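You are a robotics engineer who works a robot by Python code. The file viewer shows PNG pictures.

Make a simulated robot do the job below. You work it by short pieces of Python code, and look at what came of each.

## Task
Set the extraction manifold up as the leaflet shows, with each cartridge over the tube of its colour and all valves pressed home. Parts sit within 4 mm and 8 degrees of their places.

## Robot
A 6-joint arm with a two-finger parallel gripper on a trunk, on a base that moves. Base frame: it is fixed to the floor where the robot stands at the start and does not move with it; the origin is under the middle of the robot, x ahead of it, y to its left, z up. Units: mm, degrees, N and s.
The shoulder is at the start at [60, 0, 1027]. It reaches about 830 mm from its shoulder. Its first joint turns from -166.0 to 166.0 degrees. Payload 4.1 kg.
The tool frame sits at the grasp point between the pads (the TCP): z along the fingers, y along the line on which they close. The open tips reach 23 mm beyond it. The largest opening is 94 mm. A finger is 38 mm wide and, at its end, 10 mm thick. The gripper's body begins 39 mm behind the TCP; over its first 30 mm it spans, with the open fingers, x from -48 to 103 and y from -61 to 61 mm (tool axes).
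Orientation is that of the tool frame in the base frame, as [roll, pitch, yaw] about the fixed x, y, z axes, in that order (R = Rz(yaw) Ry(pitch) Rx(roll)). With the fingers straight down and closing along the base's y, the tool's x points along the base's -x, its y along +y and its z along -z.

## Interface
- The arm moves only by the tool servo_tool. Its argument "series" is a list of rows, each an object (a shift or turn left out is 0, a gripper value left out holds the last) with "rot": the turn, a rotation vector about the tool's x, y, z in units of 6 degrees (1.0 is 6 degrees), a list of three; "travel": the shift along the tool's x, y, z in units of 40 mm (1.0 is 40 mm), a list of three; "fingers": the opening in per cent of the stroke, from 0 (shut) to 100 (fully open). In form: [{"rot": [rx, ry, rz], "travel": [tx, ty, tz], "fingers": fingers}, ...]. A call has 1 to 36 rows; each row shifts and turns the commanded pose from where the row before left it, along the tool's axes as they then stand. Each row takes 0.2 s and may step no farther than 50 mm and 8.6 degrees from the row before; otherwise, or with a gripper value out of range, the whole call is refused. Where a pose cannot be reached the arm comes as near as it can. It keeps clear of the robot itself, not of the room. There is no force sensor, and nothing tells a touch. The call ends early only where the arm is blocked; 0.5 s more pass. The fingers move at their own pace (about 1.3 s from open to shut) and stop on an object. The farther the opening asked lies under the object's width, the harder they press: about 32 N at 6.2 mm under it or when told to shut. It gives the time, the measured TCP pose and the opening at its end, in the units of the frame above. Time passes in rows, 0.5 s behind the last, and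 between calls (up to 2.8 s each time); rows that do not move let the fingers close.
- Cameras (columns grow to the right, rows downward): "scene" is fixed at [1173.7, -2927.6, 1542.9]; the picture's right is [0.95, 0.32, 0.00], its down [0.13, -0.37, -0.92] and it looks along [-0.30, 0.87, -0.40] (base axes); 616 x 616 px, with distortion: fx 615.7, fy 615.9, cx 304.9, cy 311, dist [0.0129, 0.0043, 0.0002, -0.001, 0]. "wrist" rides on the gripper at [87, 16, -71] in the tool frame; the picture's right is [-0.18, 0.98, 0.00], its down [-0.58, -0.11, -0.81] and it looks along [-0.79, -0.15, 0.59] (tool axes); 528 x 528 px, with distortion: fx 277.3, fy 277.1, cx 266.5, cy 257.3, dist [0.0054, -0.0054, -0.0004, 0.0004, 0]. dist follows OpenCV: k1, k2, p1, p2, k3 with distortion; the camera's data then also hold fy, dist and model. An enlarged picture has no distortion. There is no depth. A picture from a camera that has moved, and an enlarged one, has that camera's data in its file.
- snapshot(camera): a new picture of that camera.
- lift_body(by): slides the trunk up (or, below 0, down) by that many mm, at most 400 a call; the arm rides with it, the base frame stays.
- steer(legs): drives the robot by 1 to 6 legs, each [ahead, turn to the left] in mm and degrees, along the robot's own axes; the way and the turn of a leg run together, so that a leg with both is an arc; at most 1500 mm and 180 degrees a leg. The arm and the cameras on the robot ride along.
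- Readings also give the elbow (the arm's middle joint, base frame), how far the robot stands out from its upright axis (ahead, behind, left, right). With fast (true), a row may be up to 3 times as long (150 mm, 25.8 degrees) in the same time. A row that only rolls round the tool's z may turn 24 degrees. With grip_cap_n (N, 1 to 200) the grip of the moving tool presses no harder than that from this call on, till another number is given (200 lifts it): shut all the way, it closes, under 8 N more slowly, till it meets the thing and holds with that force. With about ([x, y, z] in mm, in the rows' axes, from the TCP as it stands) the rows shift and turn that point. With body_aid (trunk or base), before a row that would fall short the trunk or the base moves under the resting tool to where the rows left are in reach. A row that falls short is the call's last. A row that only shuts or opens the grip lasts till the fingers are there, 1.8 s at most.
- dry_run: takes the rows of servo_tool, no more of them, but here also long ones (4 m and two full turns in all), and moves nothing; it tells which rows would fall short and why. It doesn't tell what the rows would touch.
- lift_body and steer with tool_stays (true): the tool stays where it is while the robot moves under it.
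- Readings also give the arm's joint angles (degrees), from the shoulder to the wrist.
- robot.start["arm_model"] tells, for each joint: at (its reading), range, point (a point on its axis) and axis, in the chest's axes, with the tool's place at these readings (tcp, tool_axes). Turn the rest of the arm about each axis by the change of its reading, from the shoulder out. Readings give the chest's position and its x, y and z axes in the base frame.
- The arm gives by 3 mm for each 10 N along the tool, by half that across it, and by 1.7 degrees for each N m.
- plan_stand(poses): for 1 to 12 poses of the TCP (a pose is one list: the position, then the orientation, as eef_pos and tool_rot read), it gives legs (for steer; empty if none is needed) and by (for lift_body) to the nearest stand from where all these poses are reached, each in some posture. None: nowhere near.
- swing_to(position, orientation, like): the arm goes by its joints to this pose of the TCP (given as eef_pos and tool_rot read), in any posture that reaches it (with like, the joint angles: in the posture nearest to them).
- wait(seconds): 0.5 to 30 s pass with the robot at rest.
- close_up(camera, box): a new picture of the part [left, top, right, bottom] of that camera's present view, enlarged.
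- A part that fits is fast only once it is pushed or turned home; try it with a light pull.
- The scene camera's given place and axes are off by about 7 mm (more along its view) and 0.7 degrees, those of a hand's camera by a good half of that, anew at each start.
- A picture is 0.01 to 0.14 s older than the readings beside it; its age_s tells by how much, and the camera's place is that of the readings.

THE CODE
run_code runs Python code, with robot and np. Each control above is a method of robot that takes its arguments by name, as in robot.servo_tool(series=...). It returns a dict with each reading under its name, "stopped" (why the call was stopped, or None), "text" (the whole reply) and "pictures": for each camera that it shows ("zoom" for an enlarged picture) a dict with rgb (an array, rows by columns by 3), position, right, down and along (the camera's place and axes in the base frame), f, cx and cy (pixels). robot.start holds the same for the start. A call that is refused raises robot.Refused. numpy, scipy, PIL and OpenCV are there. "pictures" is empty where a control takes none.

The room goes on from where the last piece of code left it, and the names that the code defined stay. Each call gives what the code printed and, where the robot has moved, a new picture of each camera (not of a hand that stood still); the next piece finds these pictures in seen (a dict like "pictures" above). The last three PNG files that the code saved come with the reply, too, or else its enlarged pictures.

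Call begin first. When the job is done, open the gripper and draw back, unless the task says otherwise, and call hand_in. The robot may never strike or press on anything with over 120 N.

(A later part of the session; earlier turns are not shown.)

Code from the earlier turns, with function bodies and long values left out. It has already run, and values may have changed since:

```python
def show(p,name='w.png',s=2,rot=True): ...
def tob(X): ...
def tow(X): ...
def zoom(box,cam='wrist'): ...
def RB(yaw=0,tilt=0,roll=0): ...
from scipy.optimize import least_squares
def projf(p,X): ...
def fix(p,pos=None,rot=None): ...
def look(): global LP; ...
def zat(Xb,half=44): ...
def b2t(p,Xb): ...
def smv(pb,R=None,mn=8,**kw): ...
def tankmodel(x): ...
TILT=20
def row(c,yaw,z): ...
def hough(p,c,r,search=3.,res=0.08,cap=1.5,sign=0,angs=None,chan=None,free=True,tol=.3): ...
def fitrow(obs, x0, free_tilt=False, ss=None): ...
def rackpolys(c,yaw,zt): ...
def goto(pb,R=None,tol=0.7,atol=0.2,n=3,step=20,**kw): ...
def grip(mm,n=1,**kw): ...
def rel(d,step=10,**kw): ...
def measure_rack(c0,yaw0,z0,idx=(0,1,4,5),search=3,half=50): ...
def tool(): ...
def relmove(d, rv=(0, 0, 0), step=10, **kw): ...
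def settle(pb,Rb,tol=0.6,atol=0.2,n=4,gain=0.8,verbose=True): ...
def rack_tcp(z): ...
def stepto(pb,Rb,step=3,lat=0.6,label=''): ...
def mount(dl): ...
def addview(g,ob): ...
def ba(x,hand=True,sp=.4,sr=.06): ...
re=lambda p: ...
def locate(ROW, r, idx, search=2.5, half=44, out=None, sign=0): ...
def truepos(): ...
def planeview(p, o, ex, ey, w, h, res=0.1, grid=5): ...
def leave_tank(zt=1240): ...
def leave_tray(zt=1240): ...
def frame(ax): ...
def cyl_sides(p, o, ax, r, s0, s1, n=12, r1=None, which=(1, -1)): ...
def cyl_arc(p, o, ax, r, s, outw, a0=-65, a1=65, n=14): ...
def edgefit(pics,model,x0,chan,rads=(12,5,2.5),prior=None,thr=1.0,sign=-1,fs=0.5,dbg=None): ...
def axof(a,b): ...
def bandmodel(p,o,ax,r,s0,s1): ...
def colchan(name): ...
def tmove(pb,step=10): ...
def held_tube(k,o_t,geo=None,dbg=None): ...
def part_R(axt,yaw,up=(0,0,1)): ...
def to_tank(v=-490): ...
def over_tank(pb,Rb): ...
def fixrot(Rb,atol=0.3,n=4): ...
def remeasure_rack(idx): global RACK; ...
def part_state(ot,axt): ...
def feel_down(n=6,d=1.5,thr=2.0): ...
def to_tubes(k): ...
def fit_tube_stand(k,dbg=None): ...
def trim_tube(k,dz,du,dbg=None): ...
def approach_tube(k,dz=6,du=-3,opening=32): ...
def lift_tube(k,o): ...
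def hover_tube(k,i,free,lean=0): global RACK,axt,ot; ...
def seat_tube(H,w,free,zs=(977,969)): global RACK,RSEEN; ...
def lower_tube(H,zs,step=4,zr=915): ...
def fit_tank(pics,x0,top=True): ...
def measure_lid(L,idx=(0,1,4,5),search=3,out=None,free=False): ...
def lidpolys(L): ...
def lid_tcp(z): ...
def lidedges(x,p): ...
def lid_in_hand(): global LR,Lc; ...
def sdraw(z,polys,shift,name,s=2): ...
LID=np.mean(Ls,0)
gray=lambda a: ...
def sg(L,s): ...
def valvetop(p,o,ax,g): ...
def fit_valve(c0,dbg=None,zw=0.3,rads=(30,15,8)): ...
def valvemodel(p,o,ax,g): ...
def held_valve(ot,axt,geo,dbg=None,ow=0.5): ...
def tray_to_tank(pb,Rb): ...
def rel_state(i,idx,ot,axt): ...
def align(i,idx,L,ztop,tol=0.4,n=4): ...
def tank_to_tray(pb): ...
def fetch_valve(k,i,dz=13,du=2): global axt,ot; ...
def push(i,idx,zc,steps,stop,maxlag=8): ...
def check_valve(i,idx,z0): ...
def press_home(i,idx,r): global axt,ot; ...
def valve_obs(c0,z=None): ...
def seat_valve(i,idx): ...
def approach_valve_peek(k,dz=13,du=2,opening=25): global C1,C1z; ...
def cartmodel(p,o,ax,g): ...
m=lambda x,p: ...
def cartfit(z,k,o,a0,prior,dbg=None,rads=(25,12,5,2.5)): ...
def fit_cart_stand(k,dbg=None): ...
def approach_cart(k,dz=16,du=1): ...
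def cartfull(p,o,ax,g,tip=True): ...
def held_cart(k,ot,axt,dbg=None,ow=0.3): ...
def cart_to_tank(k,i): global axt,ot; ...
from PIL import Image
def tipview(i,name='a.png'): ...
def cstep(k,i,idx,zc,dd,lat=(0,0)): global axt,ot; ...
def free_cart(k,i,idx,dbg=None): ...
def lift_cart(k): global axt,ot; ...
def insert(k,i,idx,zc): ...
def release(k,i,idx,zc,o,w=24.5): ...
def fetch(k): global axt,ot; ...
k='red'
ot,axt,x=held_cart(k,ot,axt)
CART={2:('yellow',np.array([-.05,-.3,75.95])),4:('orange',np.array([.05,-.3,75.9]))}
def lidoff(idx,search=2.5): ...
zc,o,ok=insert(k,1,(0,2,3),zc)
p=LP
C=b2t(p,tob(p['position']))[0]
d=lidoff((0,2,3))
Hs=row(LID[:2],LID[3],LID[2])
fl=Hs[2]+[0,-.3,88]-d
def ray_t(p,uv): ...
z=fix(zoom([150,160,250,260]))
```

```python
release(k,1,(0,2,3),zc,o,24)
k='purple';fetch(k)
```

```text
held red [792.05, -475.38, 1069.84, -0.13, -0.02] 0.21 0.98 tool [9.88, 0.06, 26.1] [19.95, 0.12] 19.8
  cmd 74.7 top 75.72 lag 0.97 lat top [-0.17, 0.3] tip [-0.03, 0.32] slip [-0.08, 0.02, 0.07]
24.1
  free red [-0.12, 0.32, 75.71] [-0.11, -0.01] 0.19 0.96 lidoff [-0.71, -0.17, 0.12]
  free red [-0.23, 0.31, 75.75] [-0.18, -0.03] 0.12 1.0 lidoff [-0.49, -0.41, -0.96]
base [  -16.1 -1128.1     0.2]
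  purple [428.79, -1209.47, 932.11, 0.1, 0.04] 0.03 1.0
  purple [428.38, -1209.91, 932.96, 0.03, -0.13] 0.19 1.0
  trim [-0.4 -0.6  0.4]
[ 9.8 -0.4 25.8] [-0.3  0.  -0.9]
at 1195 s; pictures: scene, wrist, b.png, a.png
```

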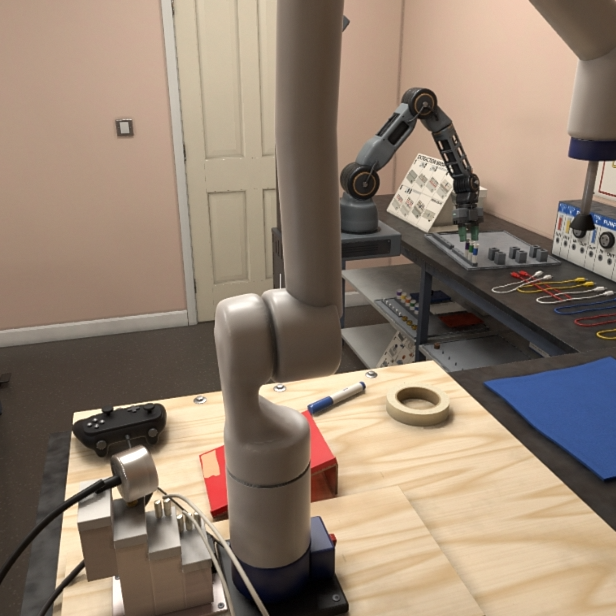

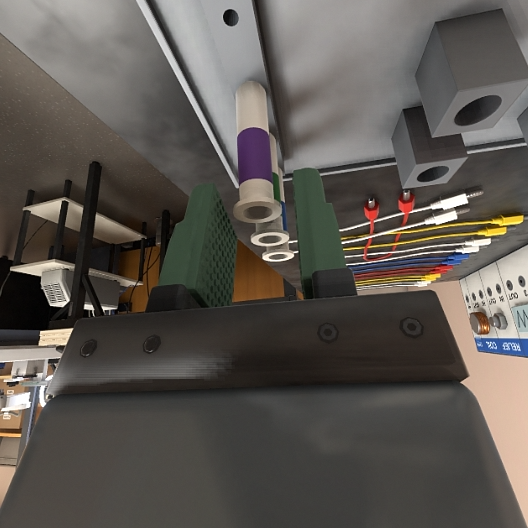

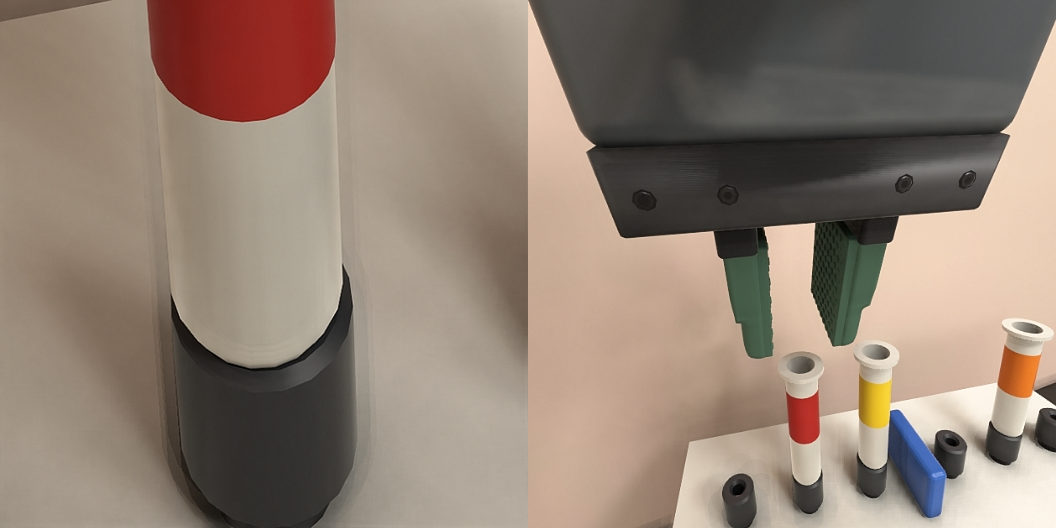

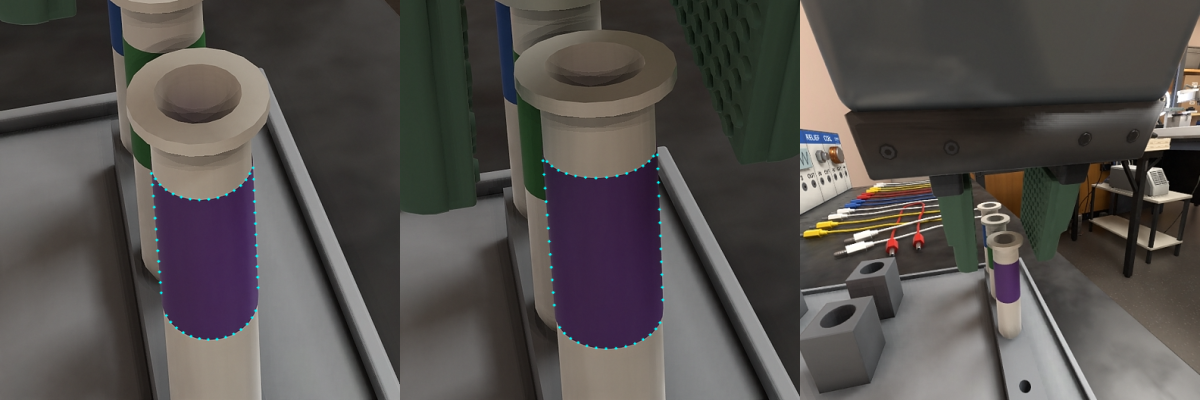

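```python
CART[1]=('red',np.array([-.15,.3,75.75]))
def align(i,idx,L,ztop,tol=0.45,n=4):
    for kk in range(n):
        o,ax=rel_state(i,idx,ot,axt);tip=o-ax*(L-3);print('  top z %.2f'%o[2],'lat',np.round(tip[:2],2).tolist())
        if np.linalg.norm(tip[:2])<tol and abs(o[2]-ztop)<1.2 or kk==n-1: return o
        g=1 if np.linalg.norm(tip[:2])>1.3 else .65
        relmove(np.r_[-g*tip[:2],ztop-o[2]],step=4)
lift_cart(k)
H=cart_to_tank(k,5)
ot,axt,x=held_cart(k,ot,axt)
o=align(5,(3,4,5),65,101,tol=.8,n=2)
o=align(5,(3,4,5),65,91)
tipview(5,'b.png')
```

```text
grip 19.7
  held purple [428.56, -1210.18, 933.07, 0.29, -0.25] 0.13 1.0 tool [9.76, 0.01, 25.47] [20.25, 0.42] 19.7
  held purple [428.6, -1210.83, 1022.54, 0.21, -0.19] 0.21 1.0 tool [9.79, 0.03, 25.42] [20.22, 0.41] 19.7
base [  52.9 -556.6   -0.8]
  held purple [777.16, -631.09, 1109.07, 0.27, 0.04] 0.03 1.0 tool [9.67, -0.02, 25.63] [20.39, 0.38] 19.7
rot [ 0.1 -0.2 -0. ]
  held purple [770.04, -629.85, 1096.34, 0.22, 0.09] 0.05 1.0 tool [9.68, -0.01, 25.61] [20.39, 0.4] 19.7
  top z 101.80 lat [-1.49, 1.02]
  top z 101.66 lat [0.19, -0.52]
  top z 101.66 lat [0.19, -0.53]
  top z 90.37 lat [0.19, 0.34]
at 1228 s; pictures: scene, wrist, a.png, b.png
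```

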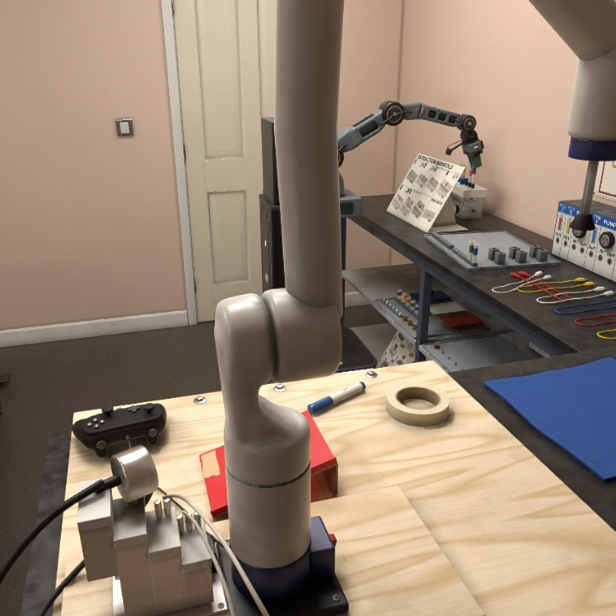

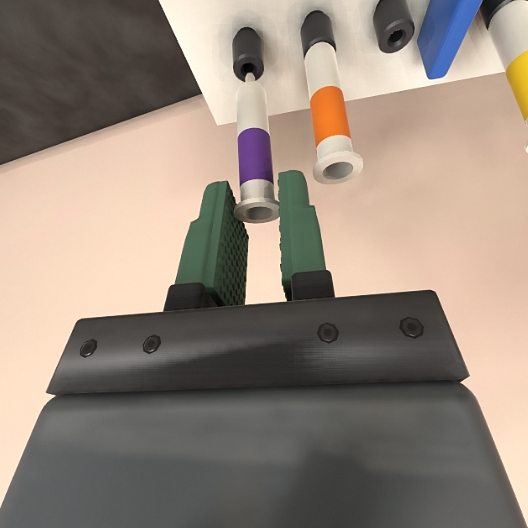

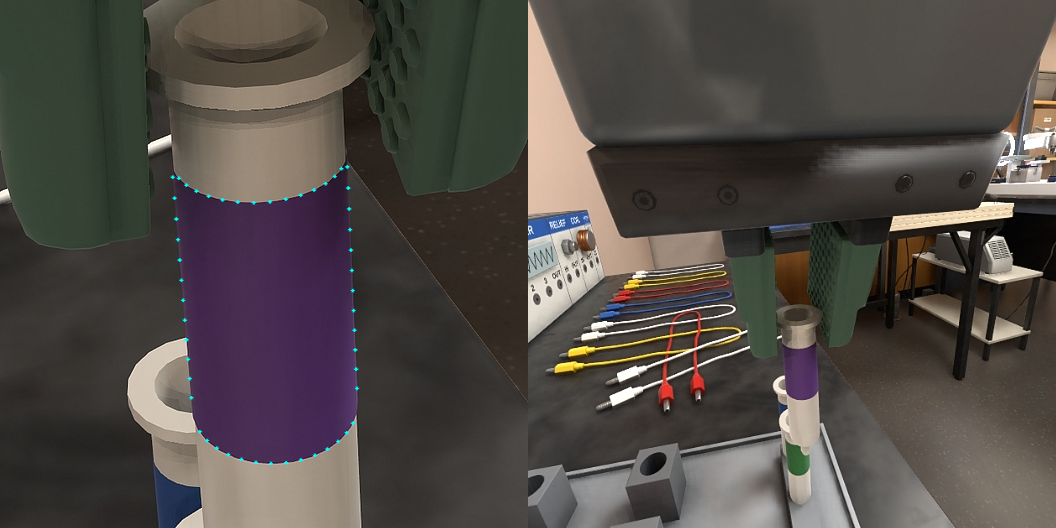

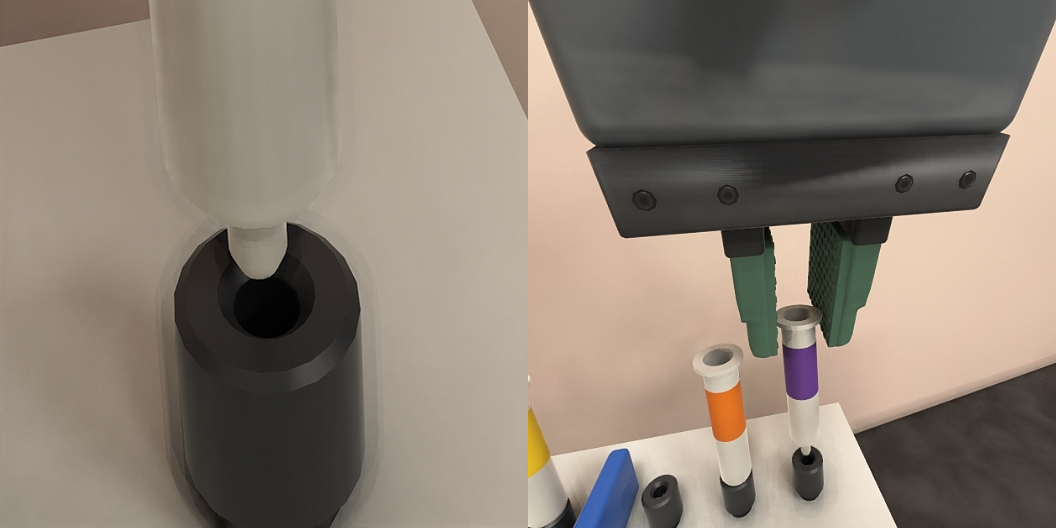

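```python
zc,o,ok=insert(k,5,(3,4),90.7);print(ok);tipview(5)
```

```text
held purple [772.07, -630.61, 1081.15, 0.17, 0.08] 0.03 1.0 tool [9.65, -0.02, 25.66] [20.41, 0.39] 19.7
  cmd 87.2 top 87.09 lag -0.11 lat top [0.01, 0.31] tip [-0.17, 0.22] slip [0.04, -0.02, -0.04]
  held purple [772.25, -629.96, 1077.99, 0.24, 0.04] 0.2 1.0 tool [9.7, -0.01, 25.58] [20.35, 0.39] 19.7
  cmd 84.7 top 84.28 lag -0.42 lat top [0.3, 0.46] tip [0.04, 0.41] slip [-0.03, 0.0, 0.02]
  held purple [771.89, -630.24, 1075.79, 0.14, 0.13] 0.19 1.0 tool [9.7, -0.01, 25.57] [20.35, 0.39] 19.7
  cmd 82.7 top 82.56 lag -0.14 lat top [0.1, 0.5] tip [-0.05, 0.36] slip [-0.04, 0.0, 0.03]
  held purple [772.07, -630.65, 1074.51, 0.11, 0.06] 0.18 1.0 tool [9.67, -0.01, 25.63] [20.39, 0.4] 19.7
  cmd 80.7 top 80.61 lag -0.09 lat top [0.12, 0.44] tip [-0.01, 0.38] slip [0.01, -0.01, -0.01]
  held purple [772.35, -631.24, 1072.68, 0.25, 0.01] 0.04 1.0 tool [9.6, -0.03, 25.72] [20.44, 0.38] 19.7
  cmd 78.7 top 78.58 lag -0.12 lat top [0.32, -0.39] tip [0.05, -0.41] slip [0.1, -0.04, -0.08]
  held purple [773.34, -630.48, 1071.18, 0.28, 0.12] 0.2 1.0 tool [9.59, -0.04, 25.74] [20.47, 0.39] 19.7
  cmd 76.7 top 77.15 lag 0.45 lat top [0.53, 0.45] tip [0.23, 0.32] slip [0.13, -0.05, -0.1]
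  held purple [772.32, -629.91, 1069.35, 0.12, -0.02] 0.03 1.0 tool [9.67, -0.01, 25.63] [20.38, 0.37] 19.7
  cmd 75.2 top 75.73 lag 0.53 lat top [0.49, -0.08] tip [0.36, -0.06] slip [0.02, -0.01, -0.01]
  held purple [772.25, -629.89, 1069.38, 0.07, 0.02] 0.03 1.0 tool [9.7, -0.0, 25.58] [20.33, 0.39] 19.7
  cmd 73.7 top 75.75 lag 2.05 lat top [0.41, -0.1] tip [0.34, -0.11] slip [-0.03, 0.01, 0.02]
  held purple [772.47, -630.64, 1068.81, -0.05, 0.05] 0.22 1.0 tool [9.7, -0.0, 25.57] [20.31, 0.39] 19.7
  cmd 72.7 top 75.75 lag 3.05 lat top [0.32, -0.06] tip [0.37, -0.11] slip [-0.03, 0.01, 0.03]
  held purple [772.37, -630.56, 1068.77, -0.09, 0.05] 0.23 1.0 tool [9.7, 0.0, 25.57] [20.3, 0.39] 19.7
  cmd 71.7 top 75.70 lag 4.00 lat top [0.28, -0.02] tip [0.37, -0.08] slip [-0.04, 0.01, 0.03]
True
at 1234 s; pictures: scene, wrist, a.png
```

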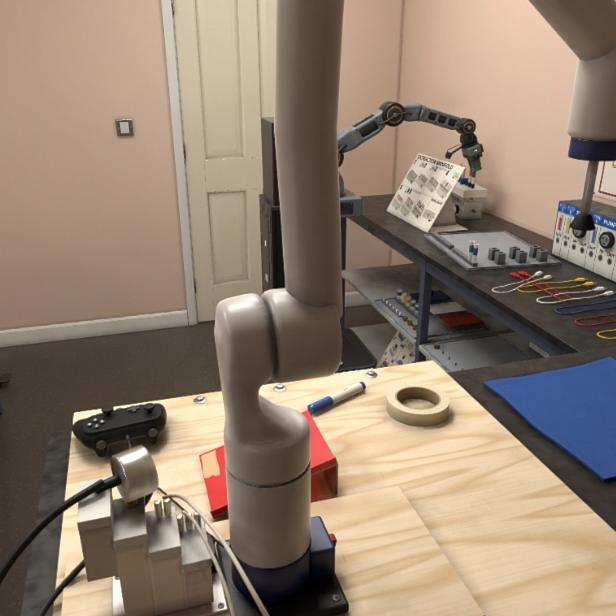

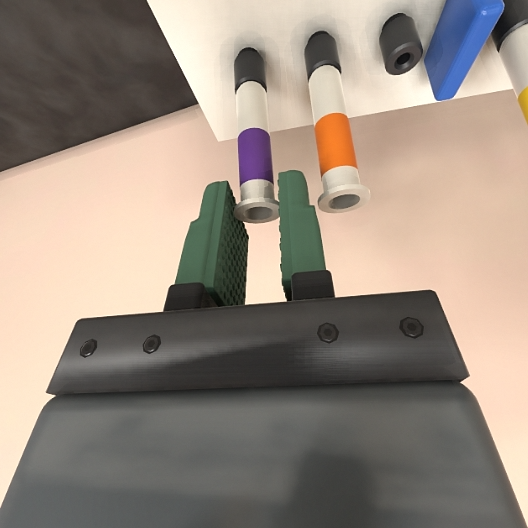

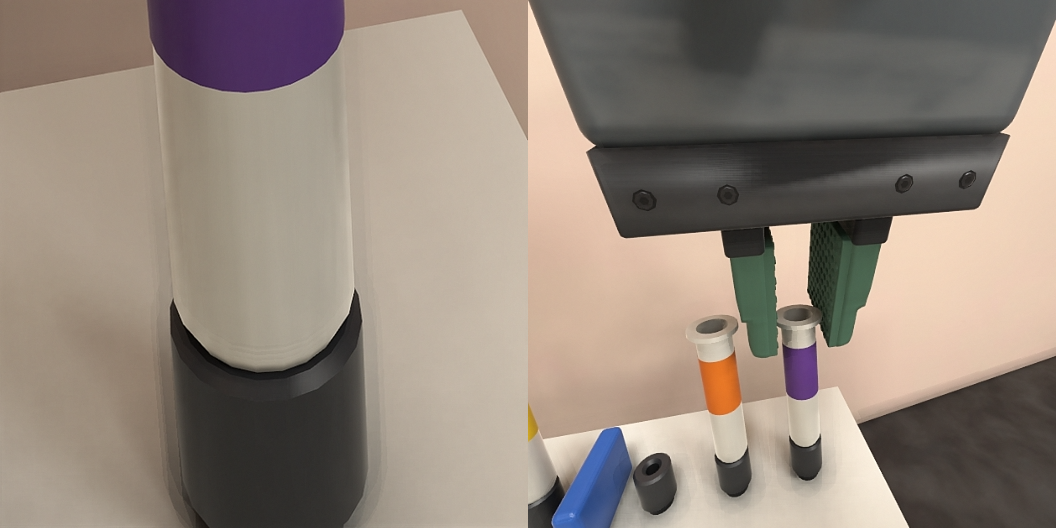

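```python
release(k,5,(3,4),zc,o,24)
k='green';fetch(k)
```

```text
held purple [772.34, -630.58, 1068.84, -0.15, 0.12] 0.16 1.0 tool [9.71, 0.01, 25.53] [20.16, 0.39] 19.7
  cmd 74.8 top 75.77 lag 0.97 lat top [0.21, 0.03] tip [0.37, -0.1] slip [-0.06, 0.02, 0.07]
23.9
  free purple [0.1, -0.08, 75.74] [-0.14, 0.01] 0.17 1.0 lidoff [-0.72, 0.01, 0.06]
  free purple [0.02, -0.02, 75.88] [-0.23, 0.11] 0.22 1.0 lidoff [-0.84, 0.14, -0.77]
base [  -20.7 -1157.6    -0.1]
  green [425.57, -1243.8, 933.09, 0.06, 0.04] 0.22 1.0
  green [425.4, -1243.81, 933.43, 0.01, -0.01] 0.19 1.0
  trim [-0.3  0.5 -0.7]
[11.2 -0.5 26.4] [-0.3  0.  -0.9]
at 1266 s; pictures: scene, wrist, b.png, a.png
```

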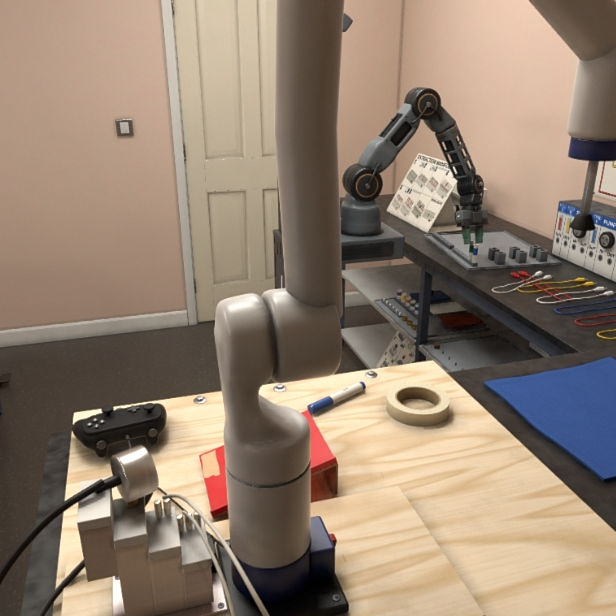

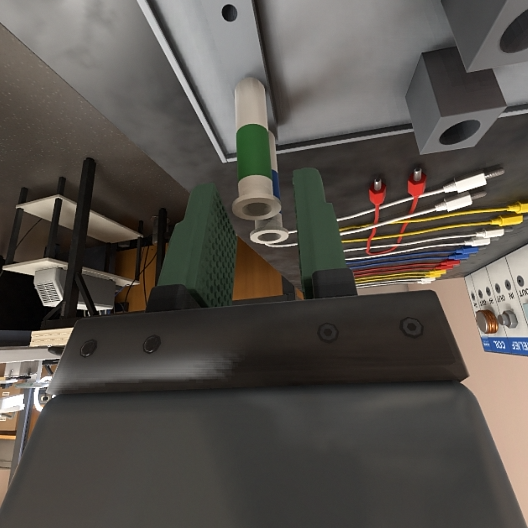

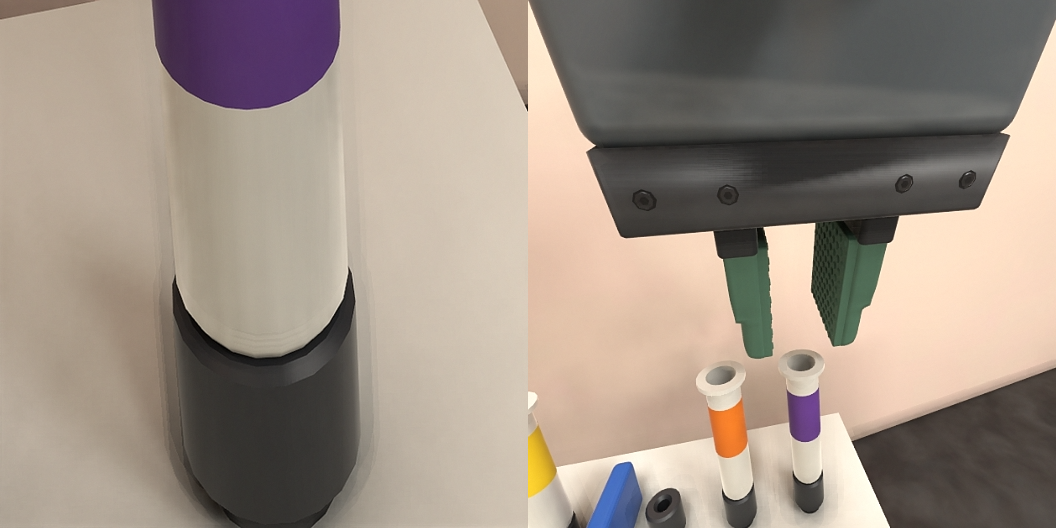

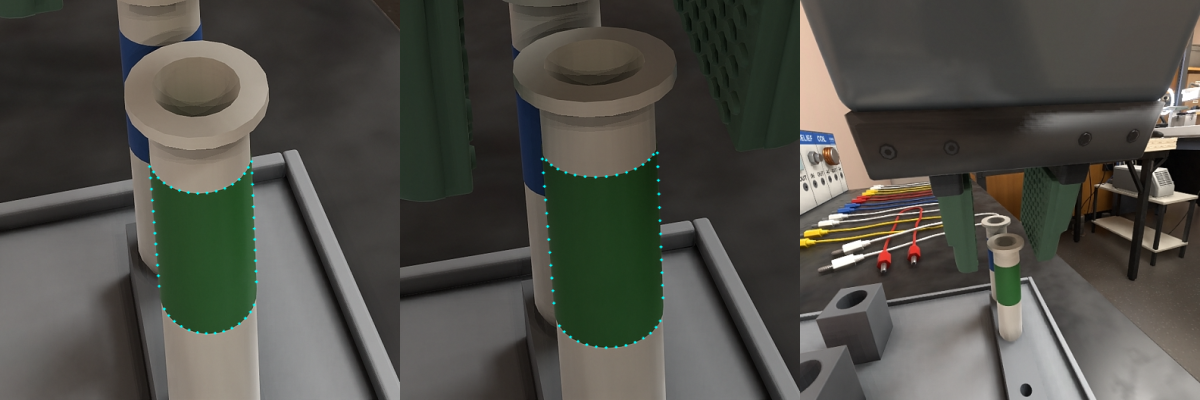

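```python
CART[5]=('purple',np.array([.05,-.05,75.8]))
lift_cart(k)
H=cart_to_tank(k,0)
ot,axt,x=held_cart(k,ot,axt)
o=align(0,(0,1,2),65,101,tol=.8,n=2)
o=align(0,(0,1,2),65,91)
tipview(0,'b.png')
```

```text
grip 19.5
  held green [425.65, -1243.32, 933.4, 0.59, 0.02] 0.03 1.0 tool [11.42, -0.06, 26.27] [19.92, 0.92] 19.5
  held green [424.09, -1243.6, 1021.15, 0.49, 0.08] 0.02 1.0 tool [11.51, -0.05, 26.13] [19.86, 0.89] 19.5
base [  49.2 -472.5    0.1]
  held green [795.79, -441.99, 1108.15, 0.24, -0.06] 0.03 1.0 tool [11.37, -0.09, 26.36] [20.0, 0.89] 19.5
rot [0.2 0.1 0.1]
  held green [797.65, -440.44, 1097.11, -0.13, 0.17] 0.04 1.0 tool [11.39, -0.08, 26.33] [20.0, 0.9] 19.5
  top z 102.70 lat [0.52, 0.71]
  top z 99.86 lat [0.75, 0.48]
  top z 99.86 lat [0.74, 0.48]
  top z 90.71 lat [-0.09, -1.03]
  top z 92.28 lat [0.38, -0.05]
   valve 0 rejected 0.38 0.45
  top z 89.59 lat [-0.24, 0.1]
at 1301 s; pictures: scene, wrist, a.png, b.png
```

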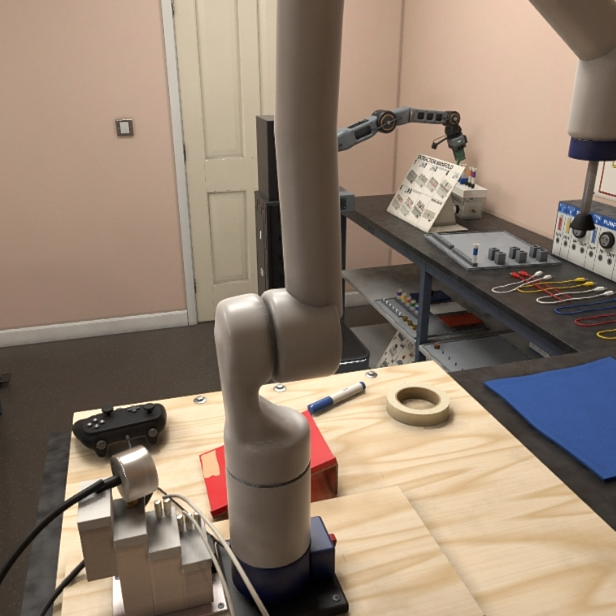

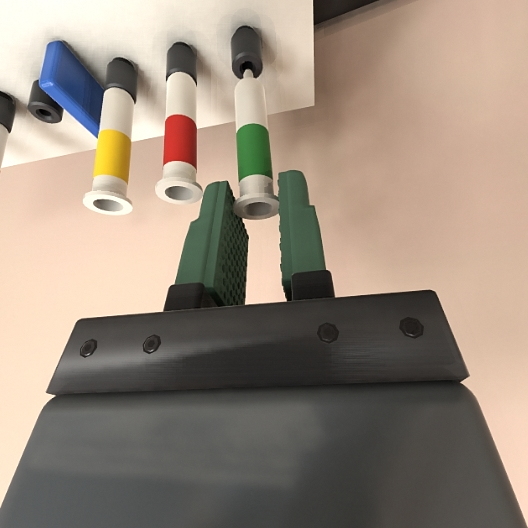

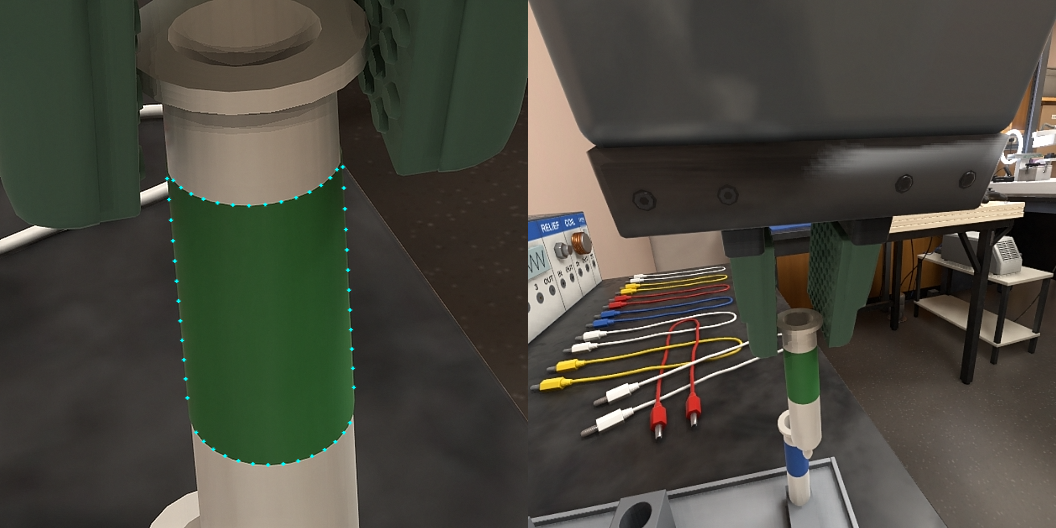

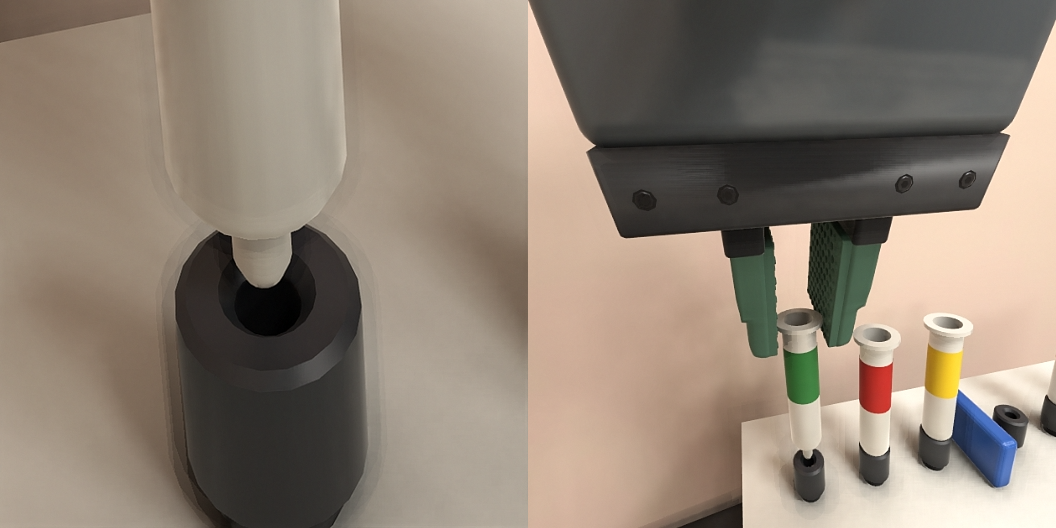

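```python
zc,o,ok=insert(k,0,(1,2),90.1);print(ok);tipview(0)
```

```text
held green [797.8, -439.81, 1081.56, -0.08, 0.13] 0.04 1.0 tool [11.4, -0.08, 26.31] [19.98, 0.87] 19.5
  cmd 86.6 top 86.67 lag 0.07 lat top [-0.24, 0.4] tip [-0.15, 0.26] slip [-0.02, 0.0, 0.01]
  held green [797.29, -440.02, 1079.44, -0.06, 0.17] 0.03 1.0 tool [11.39, -0.09, 26.33] [20.0, 0.87] 19.5
  cmd 84.1 top 84.93 lag 0.83 lat top [-0.16, 0.49] tip [-0.09, 0.3] slip [-0.0, -0.01, 0.0]
  held green [795.36, -440.5, 1077.3, -0.41, 0.25] 0.2 1.0 tool [11.27, -0.09, 26.45] [19.77, 0.91] 19.5
  cmd 82.1 top 82.88 lag 0.78 lat top [-0.66, 0.44] tip [-0.21, 0.17] slip [0.15, -0.03, -0.07]
  held green [797.14, -440.25, 1074.96, -0.35, 0.17] 0.2 1.0 tool [11.22, -0.11, 26.5] [19.71, 0.89] 19.5
  cmd 80.1 top 80.24 lag 0.14 lat top [-0.42, 0.51] tip [-0.04, 0.33] slip [0.21, -0.05, -0.11]
  held green [796.49, -440.63, 1072.29, -0.31, 0.22] 0.13 1.0 tool [11.2, -0.1, 26.54] [19.72, 0.92] 19.5
  cmd 78.1 top 78.83 lag 0.73 lat top [-0.3, 0.47] tip [0.04, 0.24] slip [0.24, -0.05, -0.13]
  held green [797.29, -439.45, 1070.42, -0.29, 0.23] 0.18 1.0 tool [11.18, -0.1, 26.56] [19.72, 0.94] 19.5
  cmd 76.1 top 76.52 lag 0.42 lat top [-0.23, 0.47] tip [0.08, 0.23] slip [0.27, -0.06, -0.15]
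  held green [797.15, -438.7, 1069.46, -0.32, 0.24] 0.17 1.0 tool [11.26, -0.09, 26.45] [19.74, 0.95] 19.5
  cmd 74.6 top 75.64 lag 1.04 lat top [-0.25, 0.48] tip [0.09, 0.21] slip [0.16, -0.03, -0.07]
  held green [797.03, -438.71, 1069.46, -0.39, 0.24] 0.24 1.0 tool [11.28, -0.09, 26.42] [19.72, 0.95] 19.5
  cmd 73.1 top 75.62 lag 2.52 lat top [-0.32, 0.43] tip [0.1, 0.17] slip [0.13, -0.02, -0.05]
  held green [796.46, -438.94, 1069.59, -0.47, 0.21] 0.23 1.0 tool [11.26, -0.09, 26.46] [19.77, 0.95] 19.5
  cmd 72.1 top 75.64 lag 3.54 lat top [-0.45, 0.48] tip [0.07, 0.26] slip [0.16, -0.03, -0.08]
True
at 1306 s; pictures: scene, wrist, a.png
```

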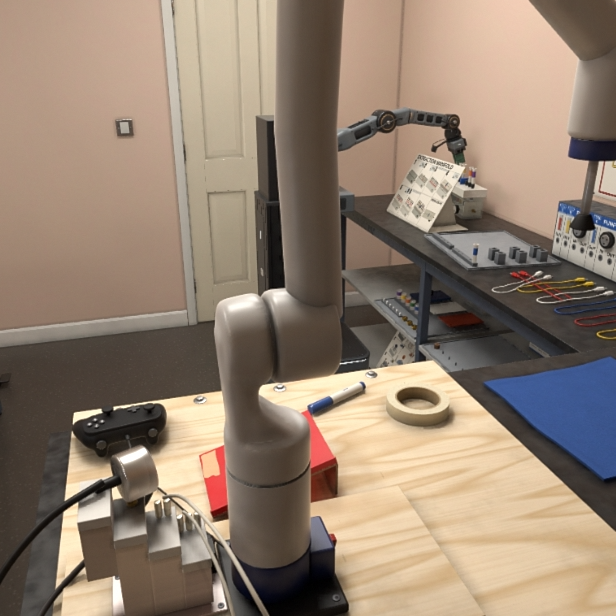

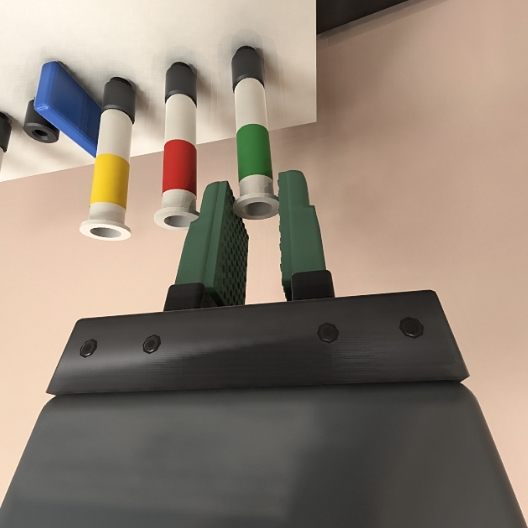

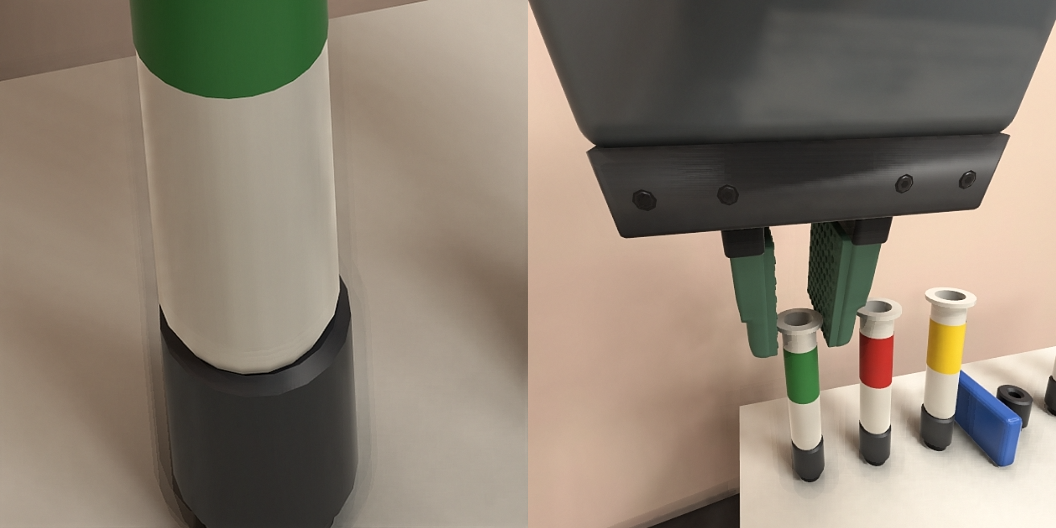

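```python
release(k,0,(1,2),zc,o,24)
k='blue';fetch(k)
```

```text
held green [796.26, -438.91, 1069.71, -0.52, 0.28] 0.14 1.0 tool [11.4, -0.07, 26.25] [19.62, 0.95] 19.5
  cmd 74.7 top 75.73 lag 0.99 lat top [-0.7, 0.56] tip [-0.14, 0.26] slip [-0.03, 0.01, 0.07]
23.8
  free green [-0.64, 0.93, 75.81] [-0.2, 0.12] 0.21 1.0 lidoff [-0.55, 0.97, 1.06]
  free green [-0.99, 1.04, 76.08] [-0.37, 0.18] 0.23 1.0 lidoff [-1.04, -0.34, 0.55]
base [  -19.9 -1190.4    -0.2]
  blue [421.9, -1276.71, 932.92, 0.03, 0.12] 0.21 1.0
  blue [420.94, -1278.13, 932.14, 0.04, 0.09] 0.03 1.0
  trim [-0.5  0.2 -0.4]
  blue [420.95, -1278.17, 932.24, 0.03, 0.05] 0.04 1.0
  trim [-0.5  0.2 -0.2]
  blue [421.05, -1278.41, 932.78, 0.04, 0.09] 0.02 1.0
  trim [ 0.7 -0.1 -0.1]
[10.6  0.6 26. ] [-0.3  0.  -0.9]
at 1338 s; pictures: scene, wrist, b.png, a.png
```

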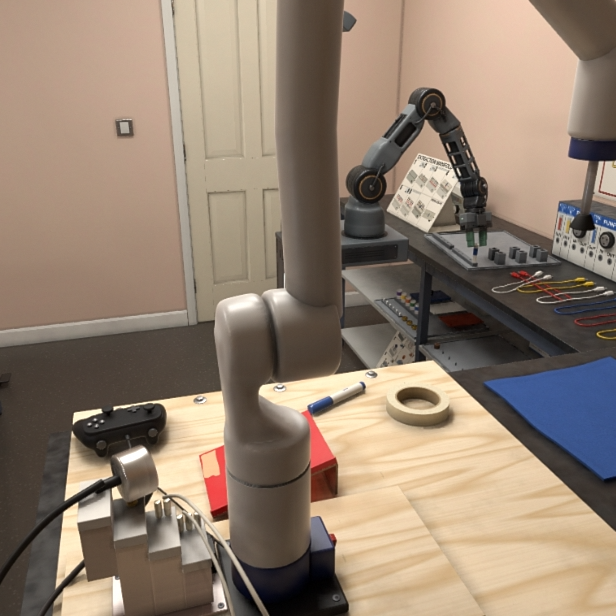

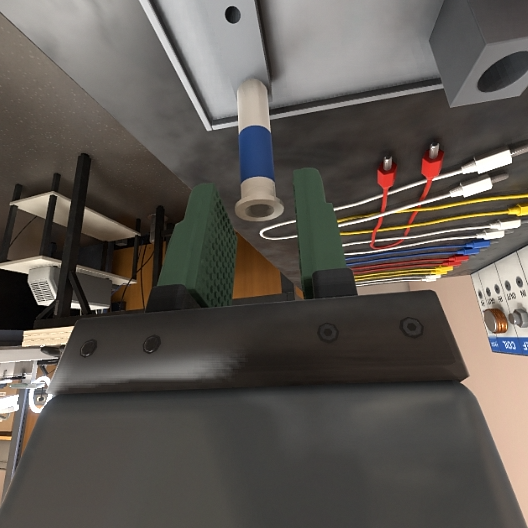

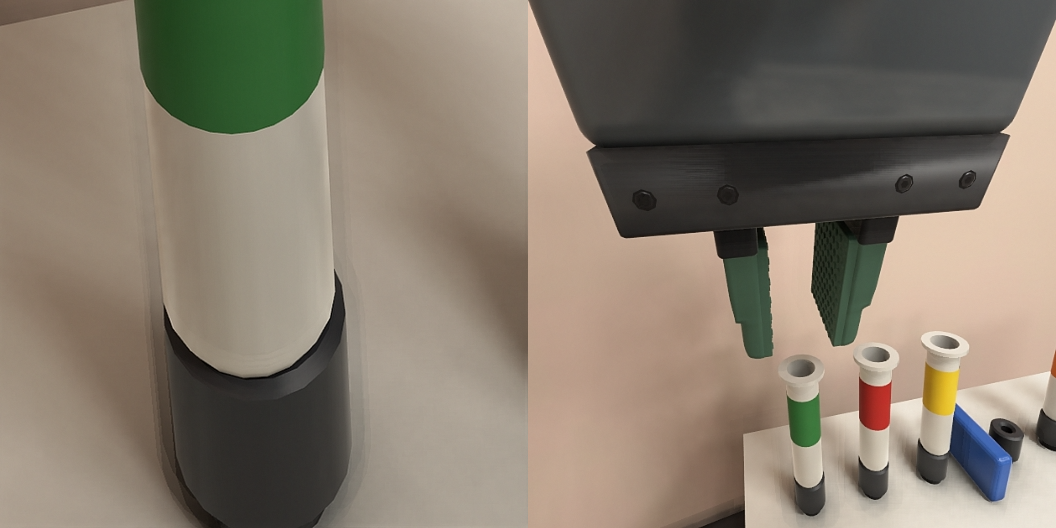

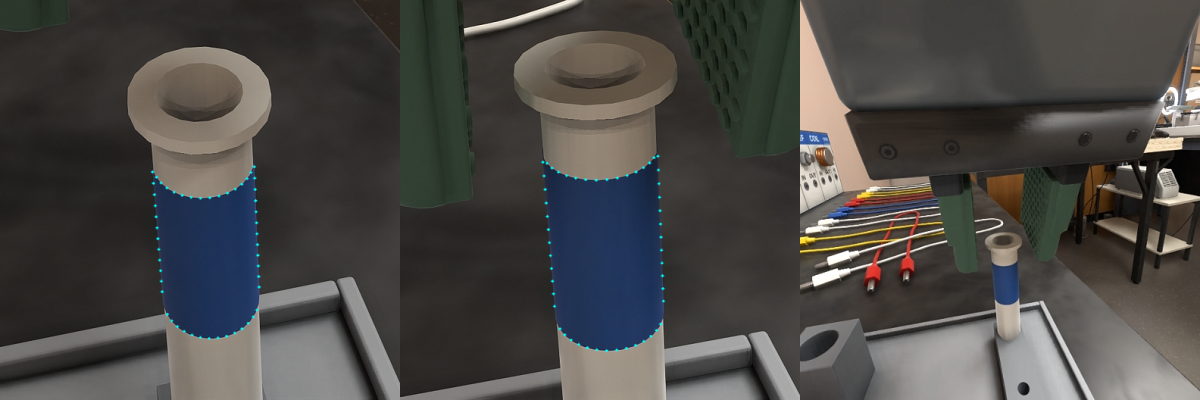

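```python
lift_cart(k)
H=cart_to_tank(k,3)
ot,axt,x=held_cart(k,ot,axt)
o=align(3,(1,2,3,4,5),65,101,tol=.8,n=2)
o=align(3,(1,2,3,4,5),65,91)
tipview(3,'b.png')
```

```text
grip 19.7
  held blue [420.62, -1278.31, 932.91, -0.34, 0.21] 0.21 1.0 tool [10.46, 0.14, 25.85] [19.93, -0.09] 19.7
  held blue [422.03, -1277.19, 1021.73, -0.38, 0.16] 0.23 1.0 tool [10.42, 0.14, 25.9] [19.99, -0.11] 19.7
base [  50.  -506.4   -0.4]
  held blue [781.63, -558.69, 1108.72, 0.13, -0.04] 0.16 1.0 tool [10.5, 0.15, 26.01] [20.02, -0.15] 19.5
rot [-0.1 -0.1  0.2]
  held blue [778.96, -558.53, 1096.67, 0.07, -0.08] 0.2 1.0 tool [10.49, 0.15, 26.02] [20.02, -0.12] 19.5
  top z 102.78 lat [-2.29, 1.17]
  top z 101.83 lat [0.15, 0.76]
  top z 101.82 lat [0.16, 0.76]
  top z 89.84 lat [0.2, -0.74]
  top z 91.37 lat [-0.44, 0.82]
  top z 90.93 lat [-0.13, 0.17]
at 1373 s; pictures: scene, wrist, a.png, b.png
```

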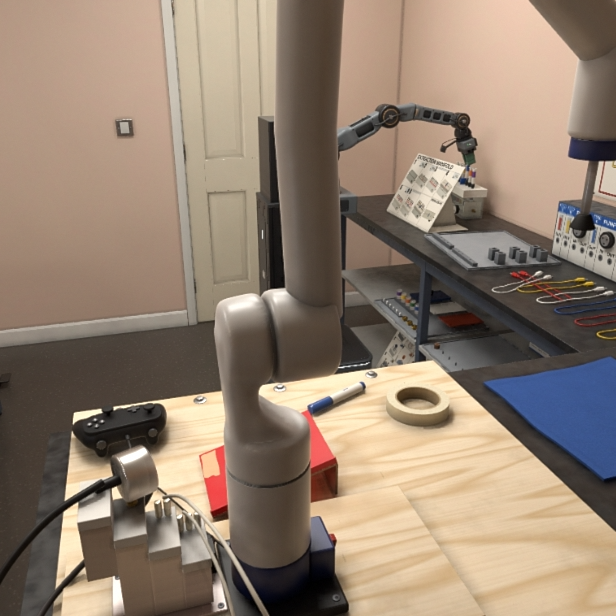

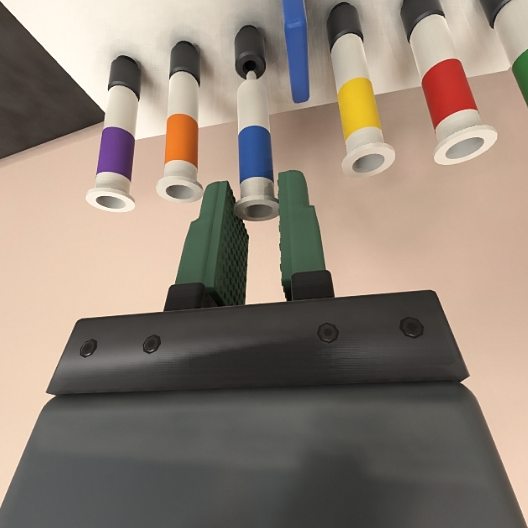

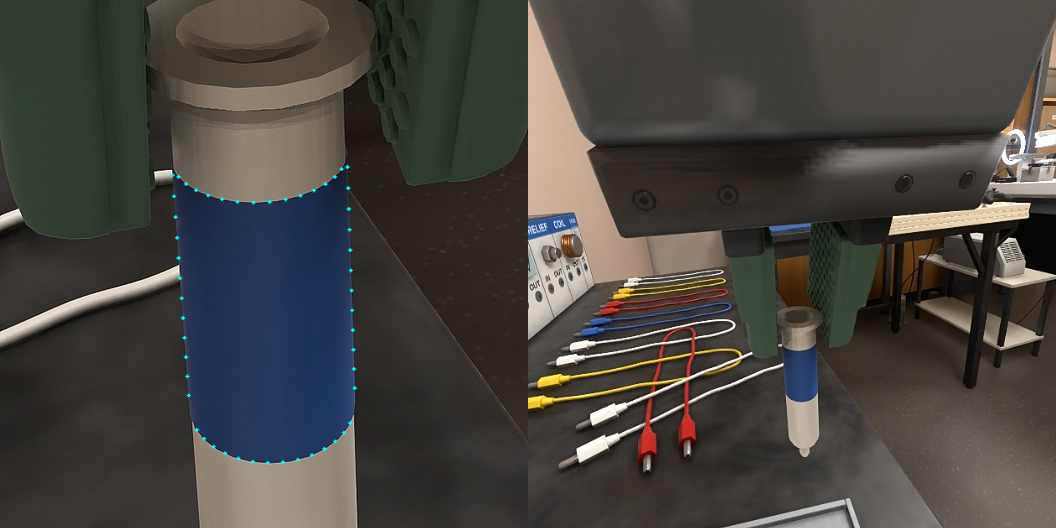

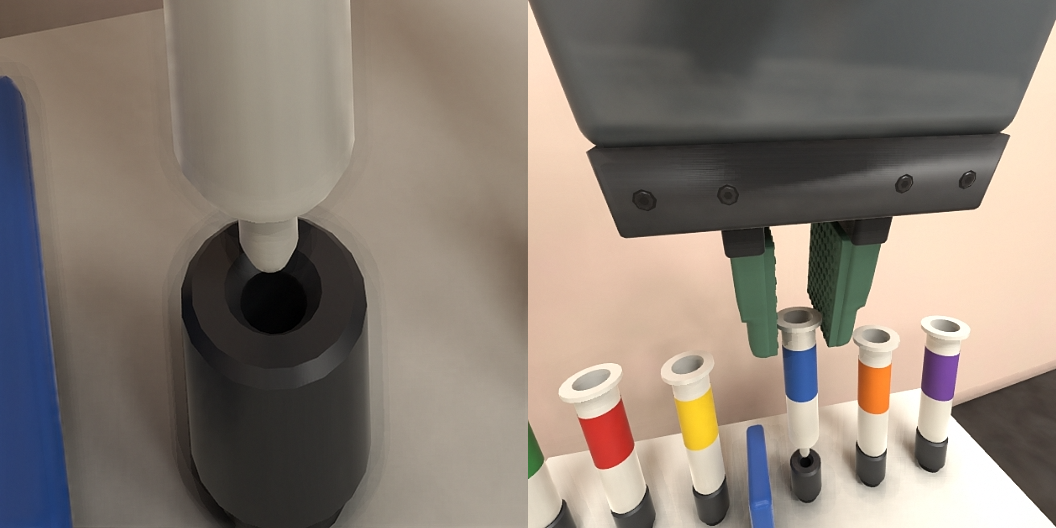

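```python
zc,o,ok=insert(k,3,(1,2,4,5),90.9);print(ok);tipview(3)
```

```text
held blue [782.02, -558.73, 1081.85, 0.19, -0.05] 0.19 1.0 tool [10.44, 0.14, 26.1] [20.06, -0.13] 19.5
  cmd 87.4 top 87.29 lag -0.11 lat top [0.17, 0.19] tip [-0.04, 0.25] slip [0.07, -0.02, -0.05]
  held blue [781.6, -558.92, 1079.49, 0.19, -0.09] 0.18 1.0 tool [10.47, 0.14, 26.06] [20.03, -0.14] 19.5
  cmd 84.9 top 85.12 lag 0.22 lat top [0.31, 0.34] tip [0.11, 0.44] slip [0.03, -0.01, -0.02]
  held blue [782.08, -559.47, 1077.36, 0.08, -0.08] 0.19 1.0 tool [10.51, 0.16, 25.99] [20.0, -0.12] 19.5
  cmd 82.9 top 83.34 lag 0.44 lat top [0.11, -0.52] tip [0.02, -0.43] slip [-0.03, 0.01, 0.02]
  held blue [782.24, -559.64, 1074.94, 0.15, -0.02] 0.15 1.0 tool [10.47, 0.15, 26.05] [20.03, -0.13] 19.5
  cmd 80.9 top 81.62 lag 0.72 lat top [0.27, -0.42] tip [0.1, -0.4] slip [0.02, -0.01, -0.02]
  held blue [780.9, -560.28, 1073.39, 0.12, -0.07] 0.23 1.0 tool [10.53, 0.16, 25.97] [19.99, -0.15] 19.5
  cmd 78.9 top 79.21 lag 0.31 lat top [0.3, -0.34] tip [0.17, -0.26] slip [-0.05, 0.01, 0.04]
  held blue [782.27, -560.25, 1070.83, 0.2, -0.11] 0.22 1.0 tool [10.48, 0.14, 26.04] [20.04, -0.16] 19.5
  cmd 76.9 top 77.28 lag 0.38 lat top [0.42, -0.26] tip [0.2, -0.14] slip [0.02, -0.01, -0.01]
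  held blue [782.12, -560.92, 1069.56, 0.2, -0.21] 0.12 1.0 tool [10.44, 0.14, 26.1] [20.08, -0.14] 19.5
  cmd 75.4 top 75.88 lag 0.48 lat top [0.2, -0.72] tip [-0.02, -0.5] slip [0.07, -0.02, -0.05]
  held blue [781.92, -559.97, 1069.64, -0.06, -0.12] 0.21 1.0 tool [10.5, 0.15, 26.01] [20.03, -0.15] 19.5
  cmd 73.9 top 75.93 lag 2.03 lat top [0.03, -0.65] tip [0.1, -0.52] slip [-0.01, 0.0, 0.01]
  held blue [782.04, -560.03, 1069.57, -0.08, -0.08] 0.05 1.0 tool [10.43, 0.13, 26.12] [20.07, -0.16] 19.5
  cmd 72.9 top 75.85 lag 2.95 lat top [0.08, -0.62] tip [0.16, -0.54] slip [0.09, -0.03, -0.07]
  held blue [781.9, -560.0, 1069.61, -0.13, -0.06] 0.2 1.0 tool [10.47, 0.15, 26.06] [20.04, -0.15] 19.5
  cmd 71.9 top 75.89 lag 3.99 lat top [0.01, -0.59] tip [0.14, -0.53] slip [0.03, -0.01, -0.02]
True
at 1379 s; pictures: scene, wrist, a.png
```

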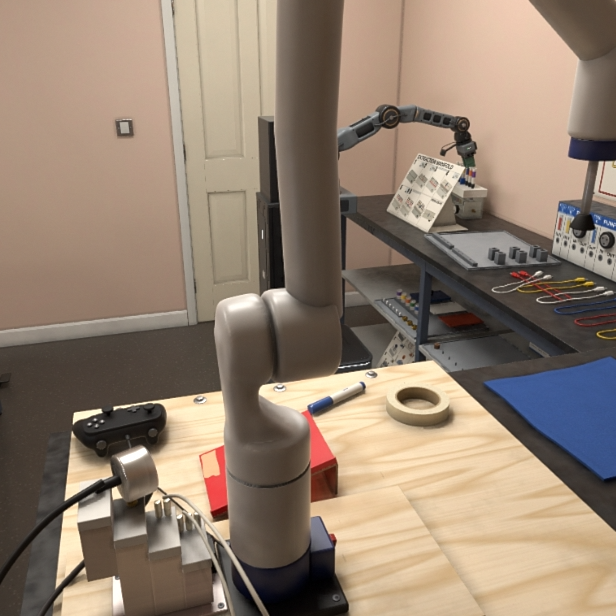

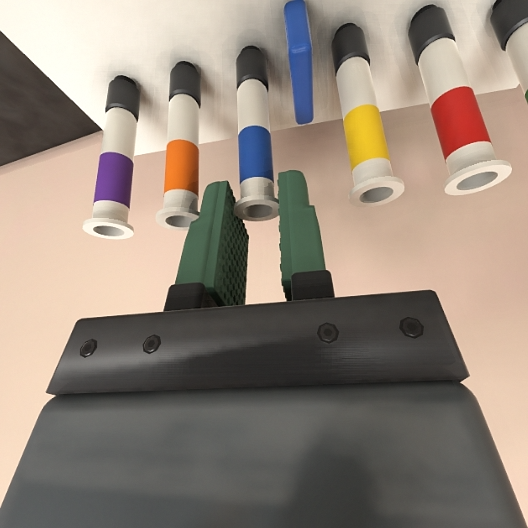

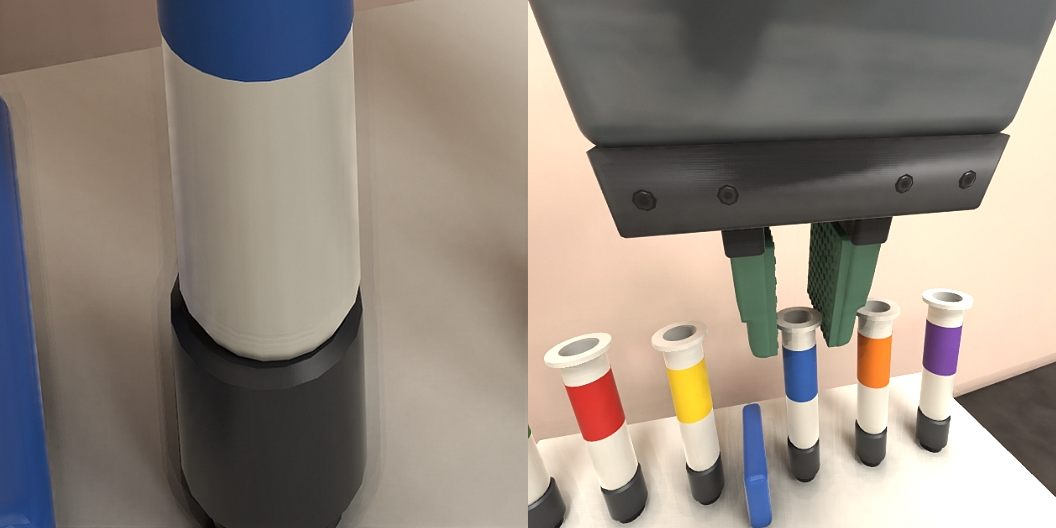

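```python
release(k,3,(1,2,4,5),zc,o,24)
relmove([0,0,35],step=10)
smv([790,-536,1190],RB(LID[3],TILT),step=15)
look();show(LP,'a.png',2)
```

```text
held blue [781.66, -559.88, 1069.69, -0.04, -0.06] 0.13 1.0 tool [10.49, 0.16, 26.0] [19.91, -0.16] 19.5
  cmd 75.0 top 75.96 lag 0.96 lat top [-0.27, -0.54] tip [-0.22, -0.47] slip [-0.01, 0.01, 0.02]
23.6
  free blue [-0.41, -0.52, 75.95] [-0.16, -0.07] 0.13 1.0 lidoff [-0.89, 0.76, -0.01]
  free blue [-0.49, -0.53, 76.08] [-0.2, -0.09] 0.21 1.0 lidoff [-0.63, 0.35, -0.04]
at 1385 s; pictures: scene, wrist, b.png, a.png
```

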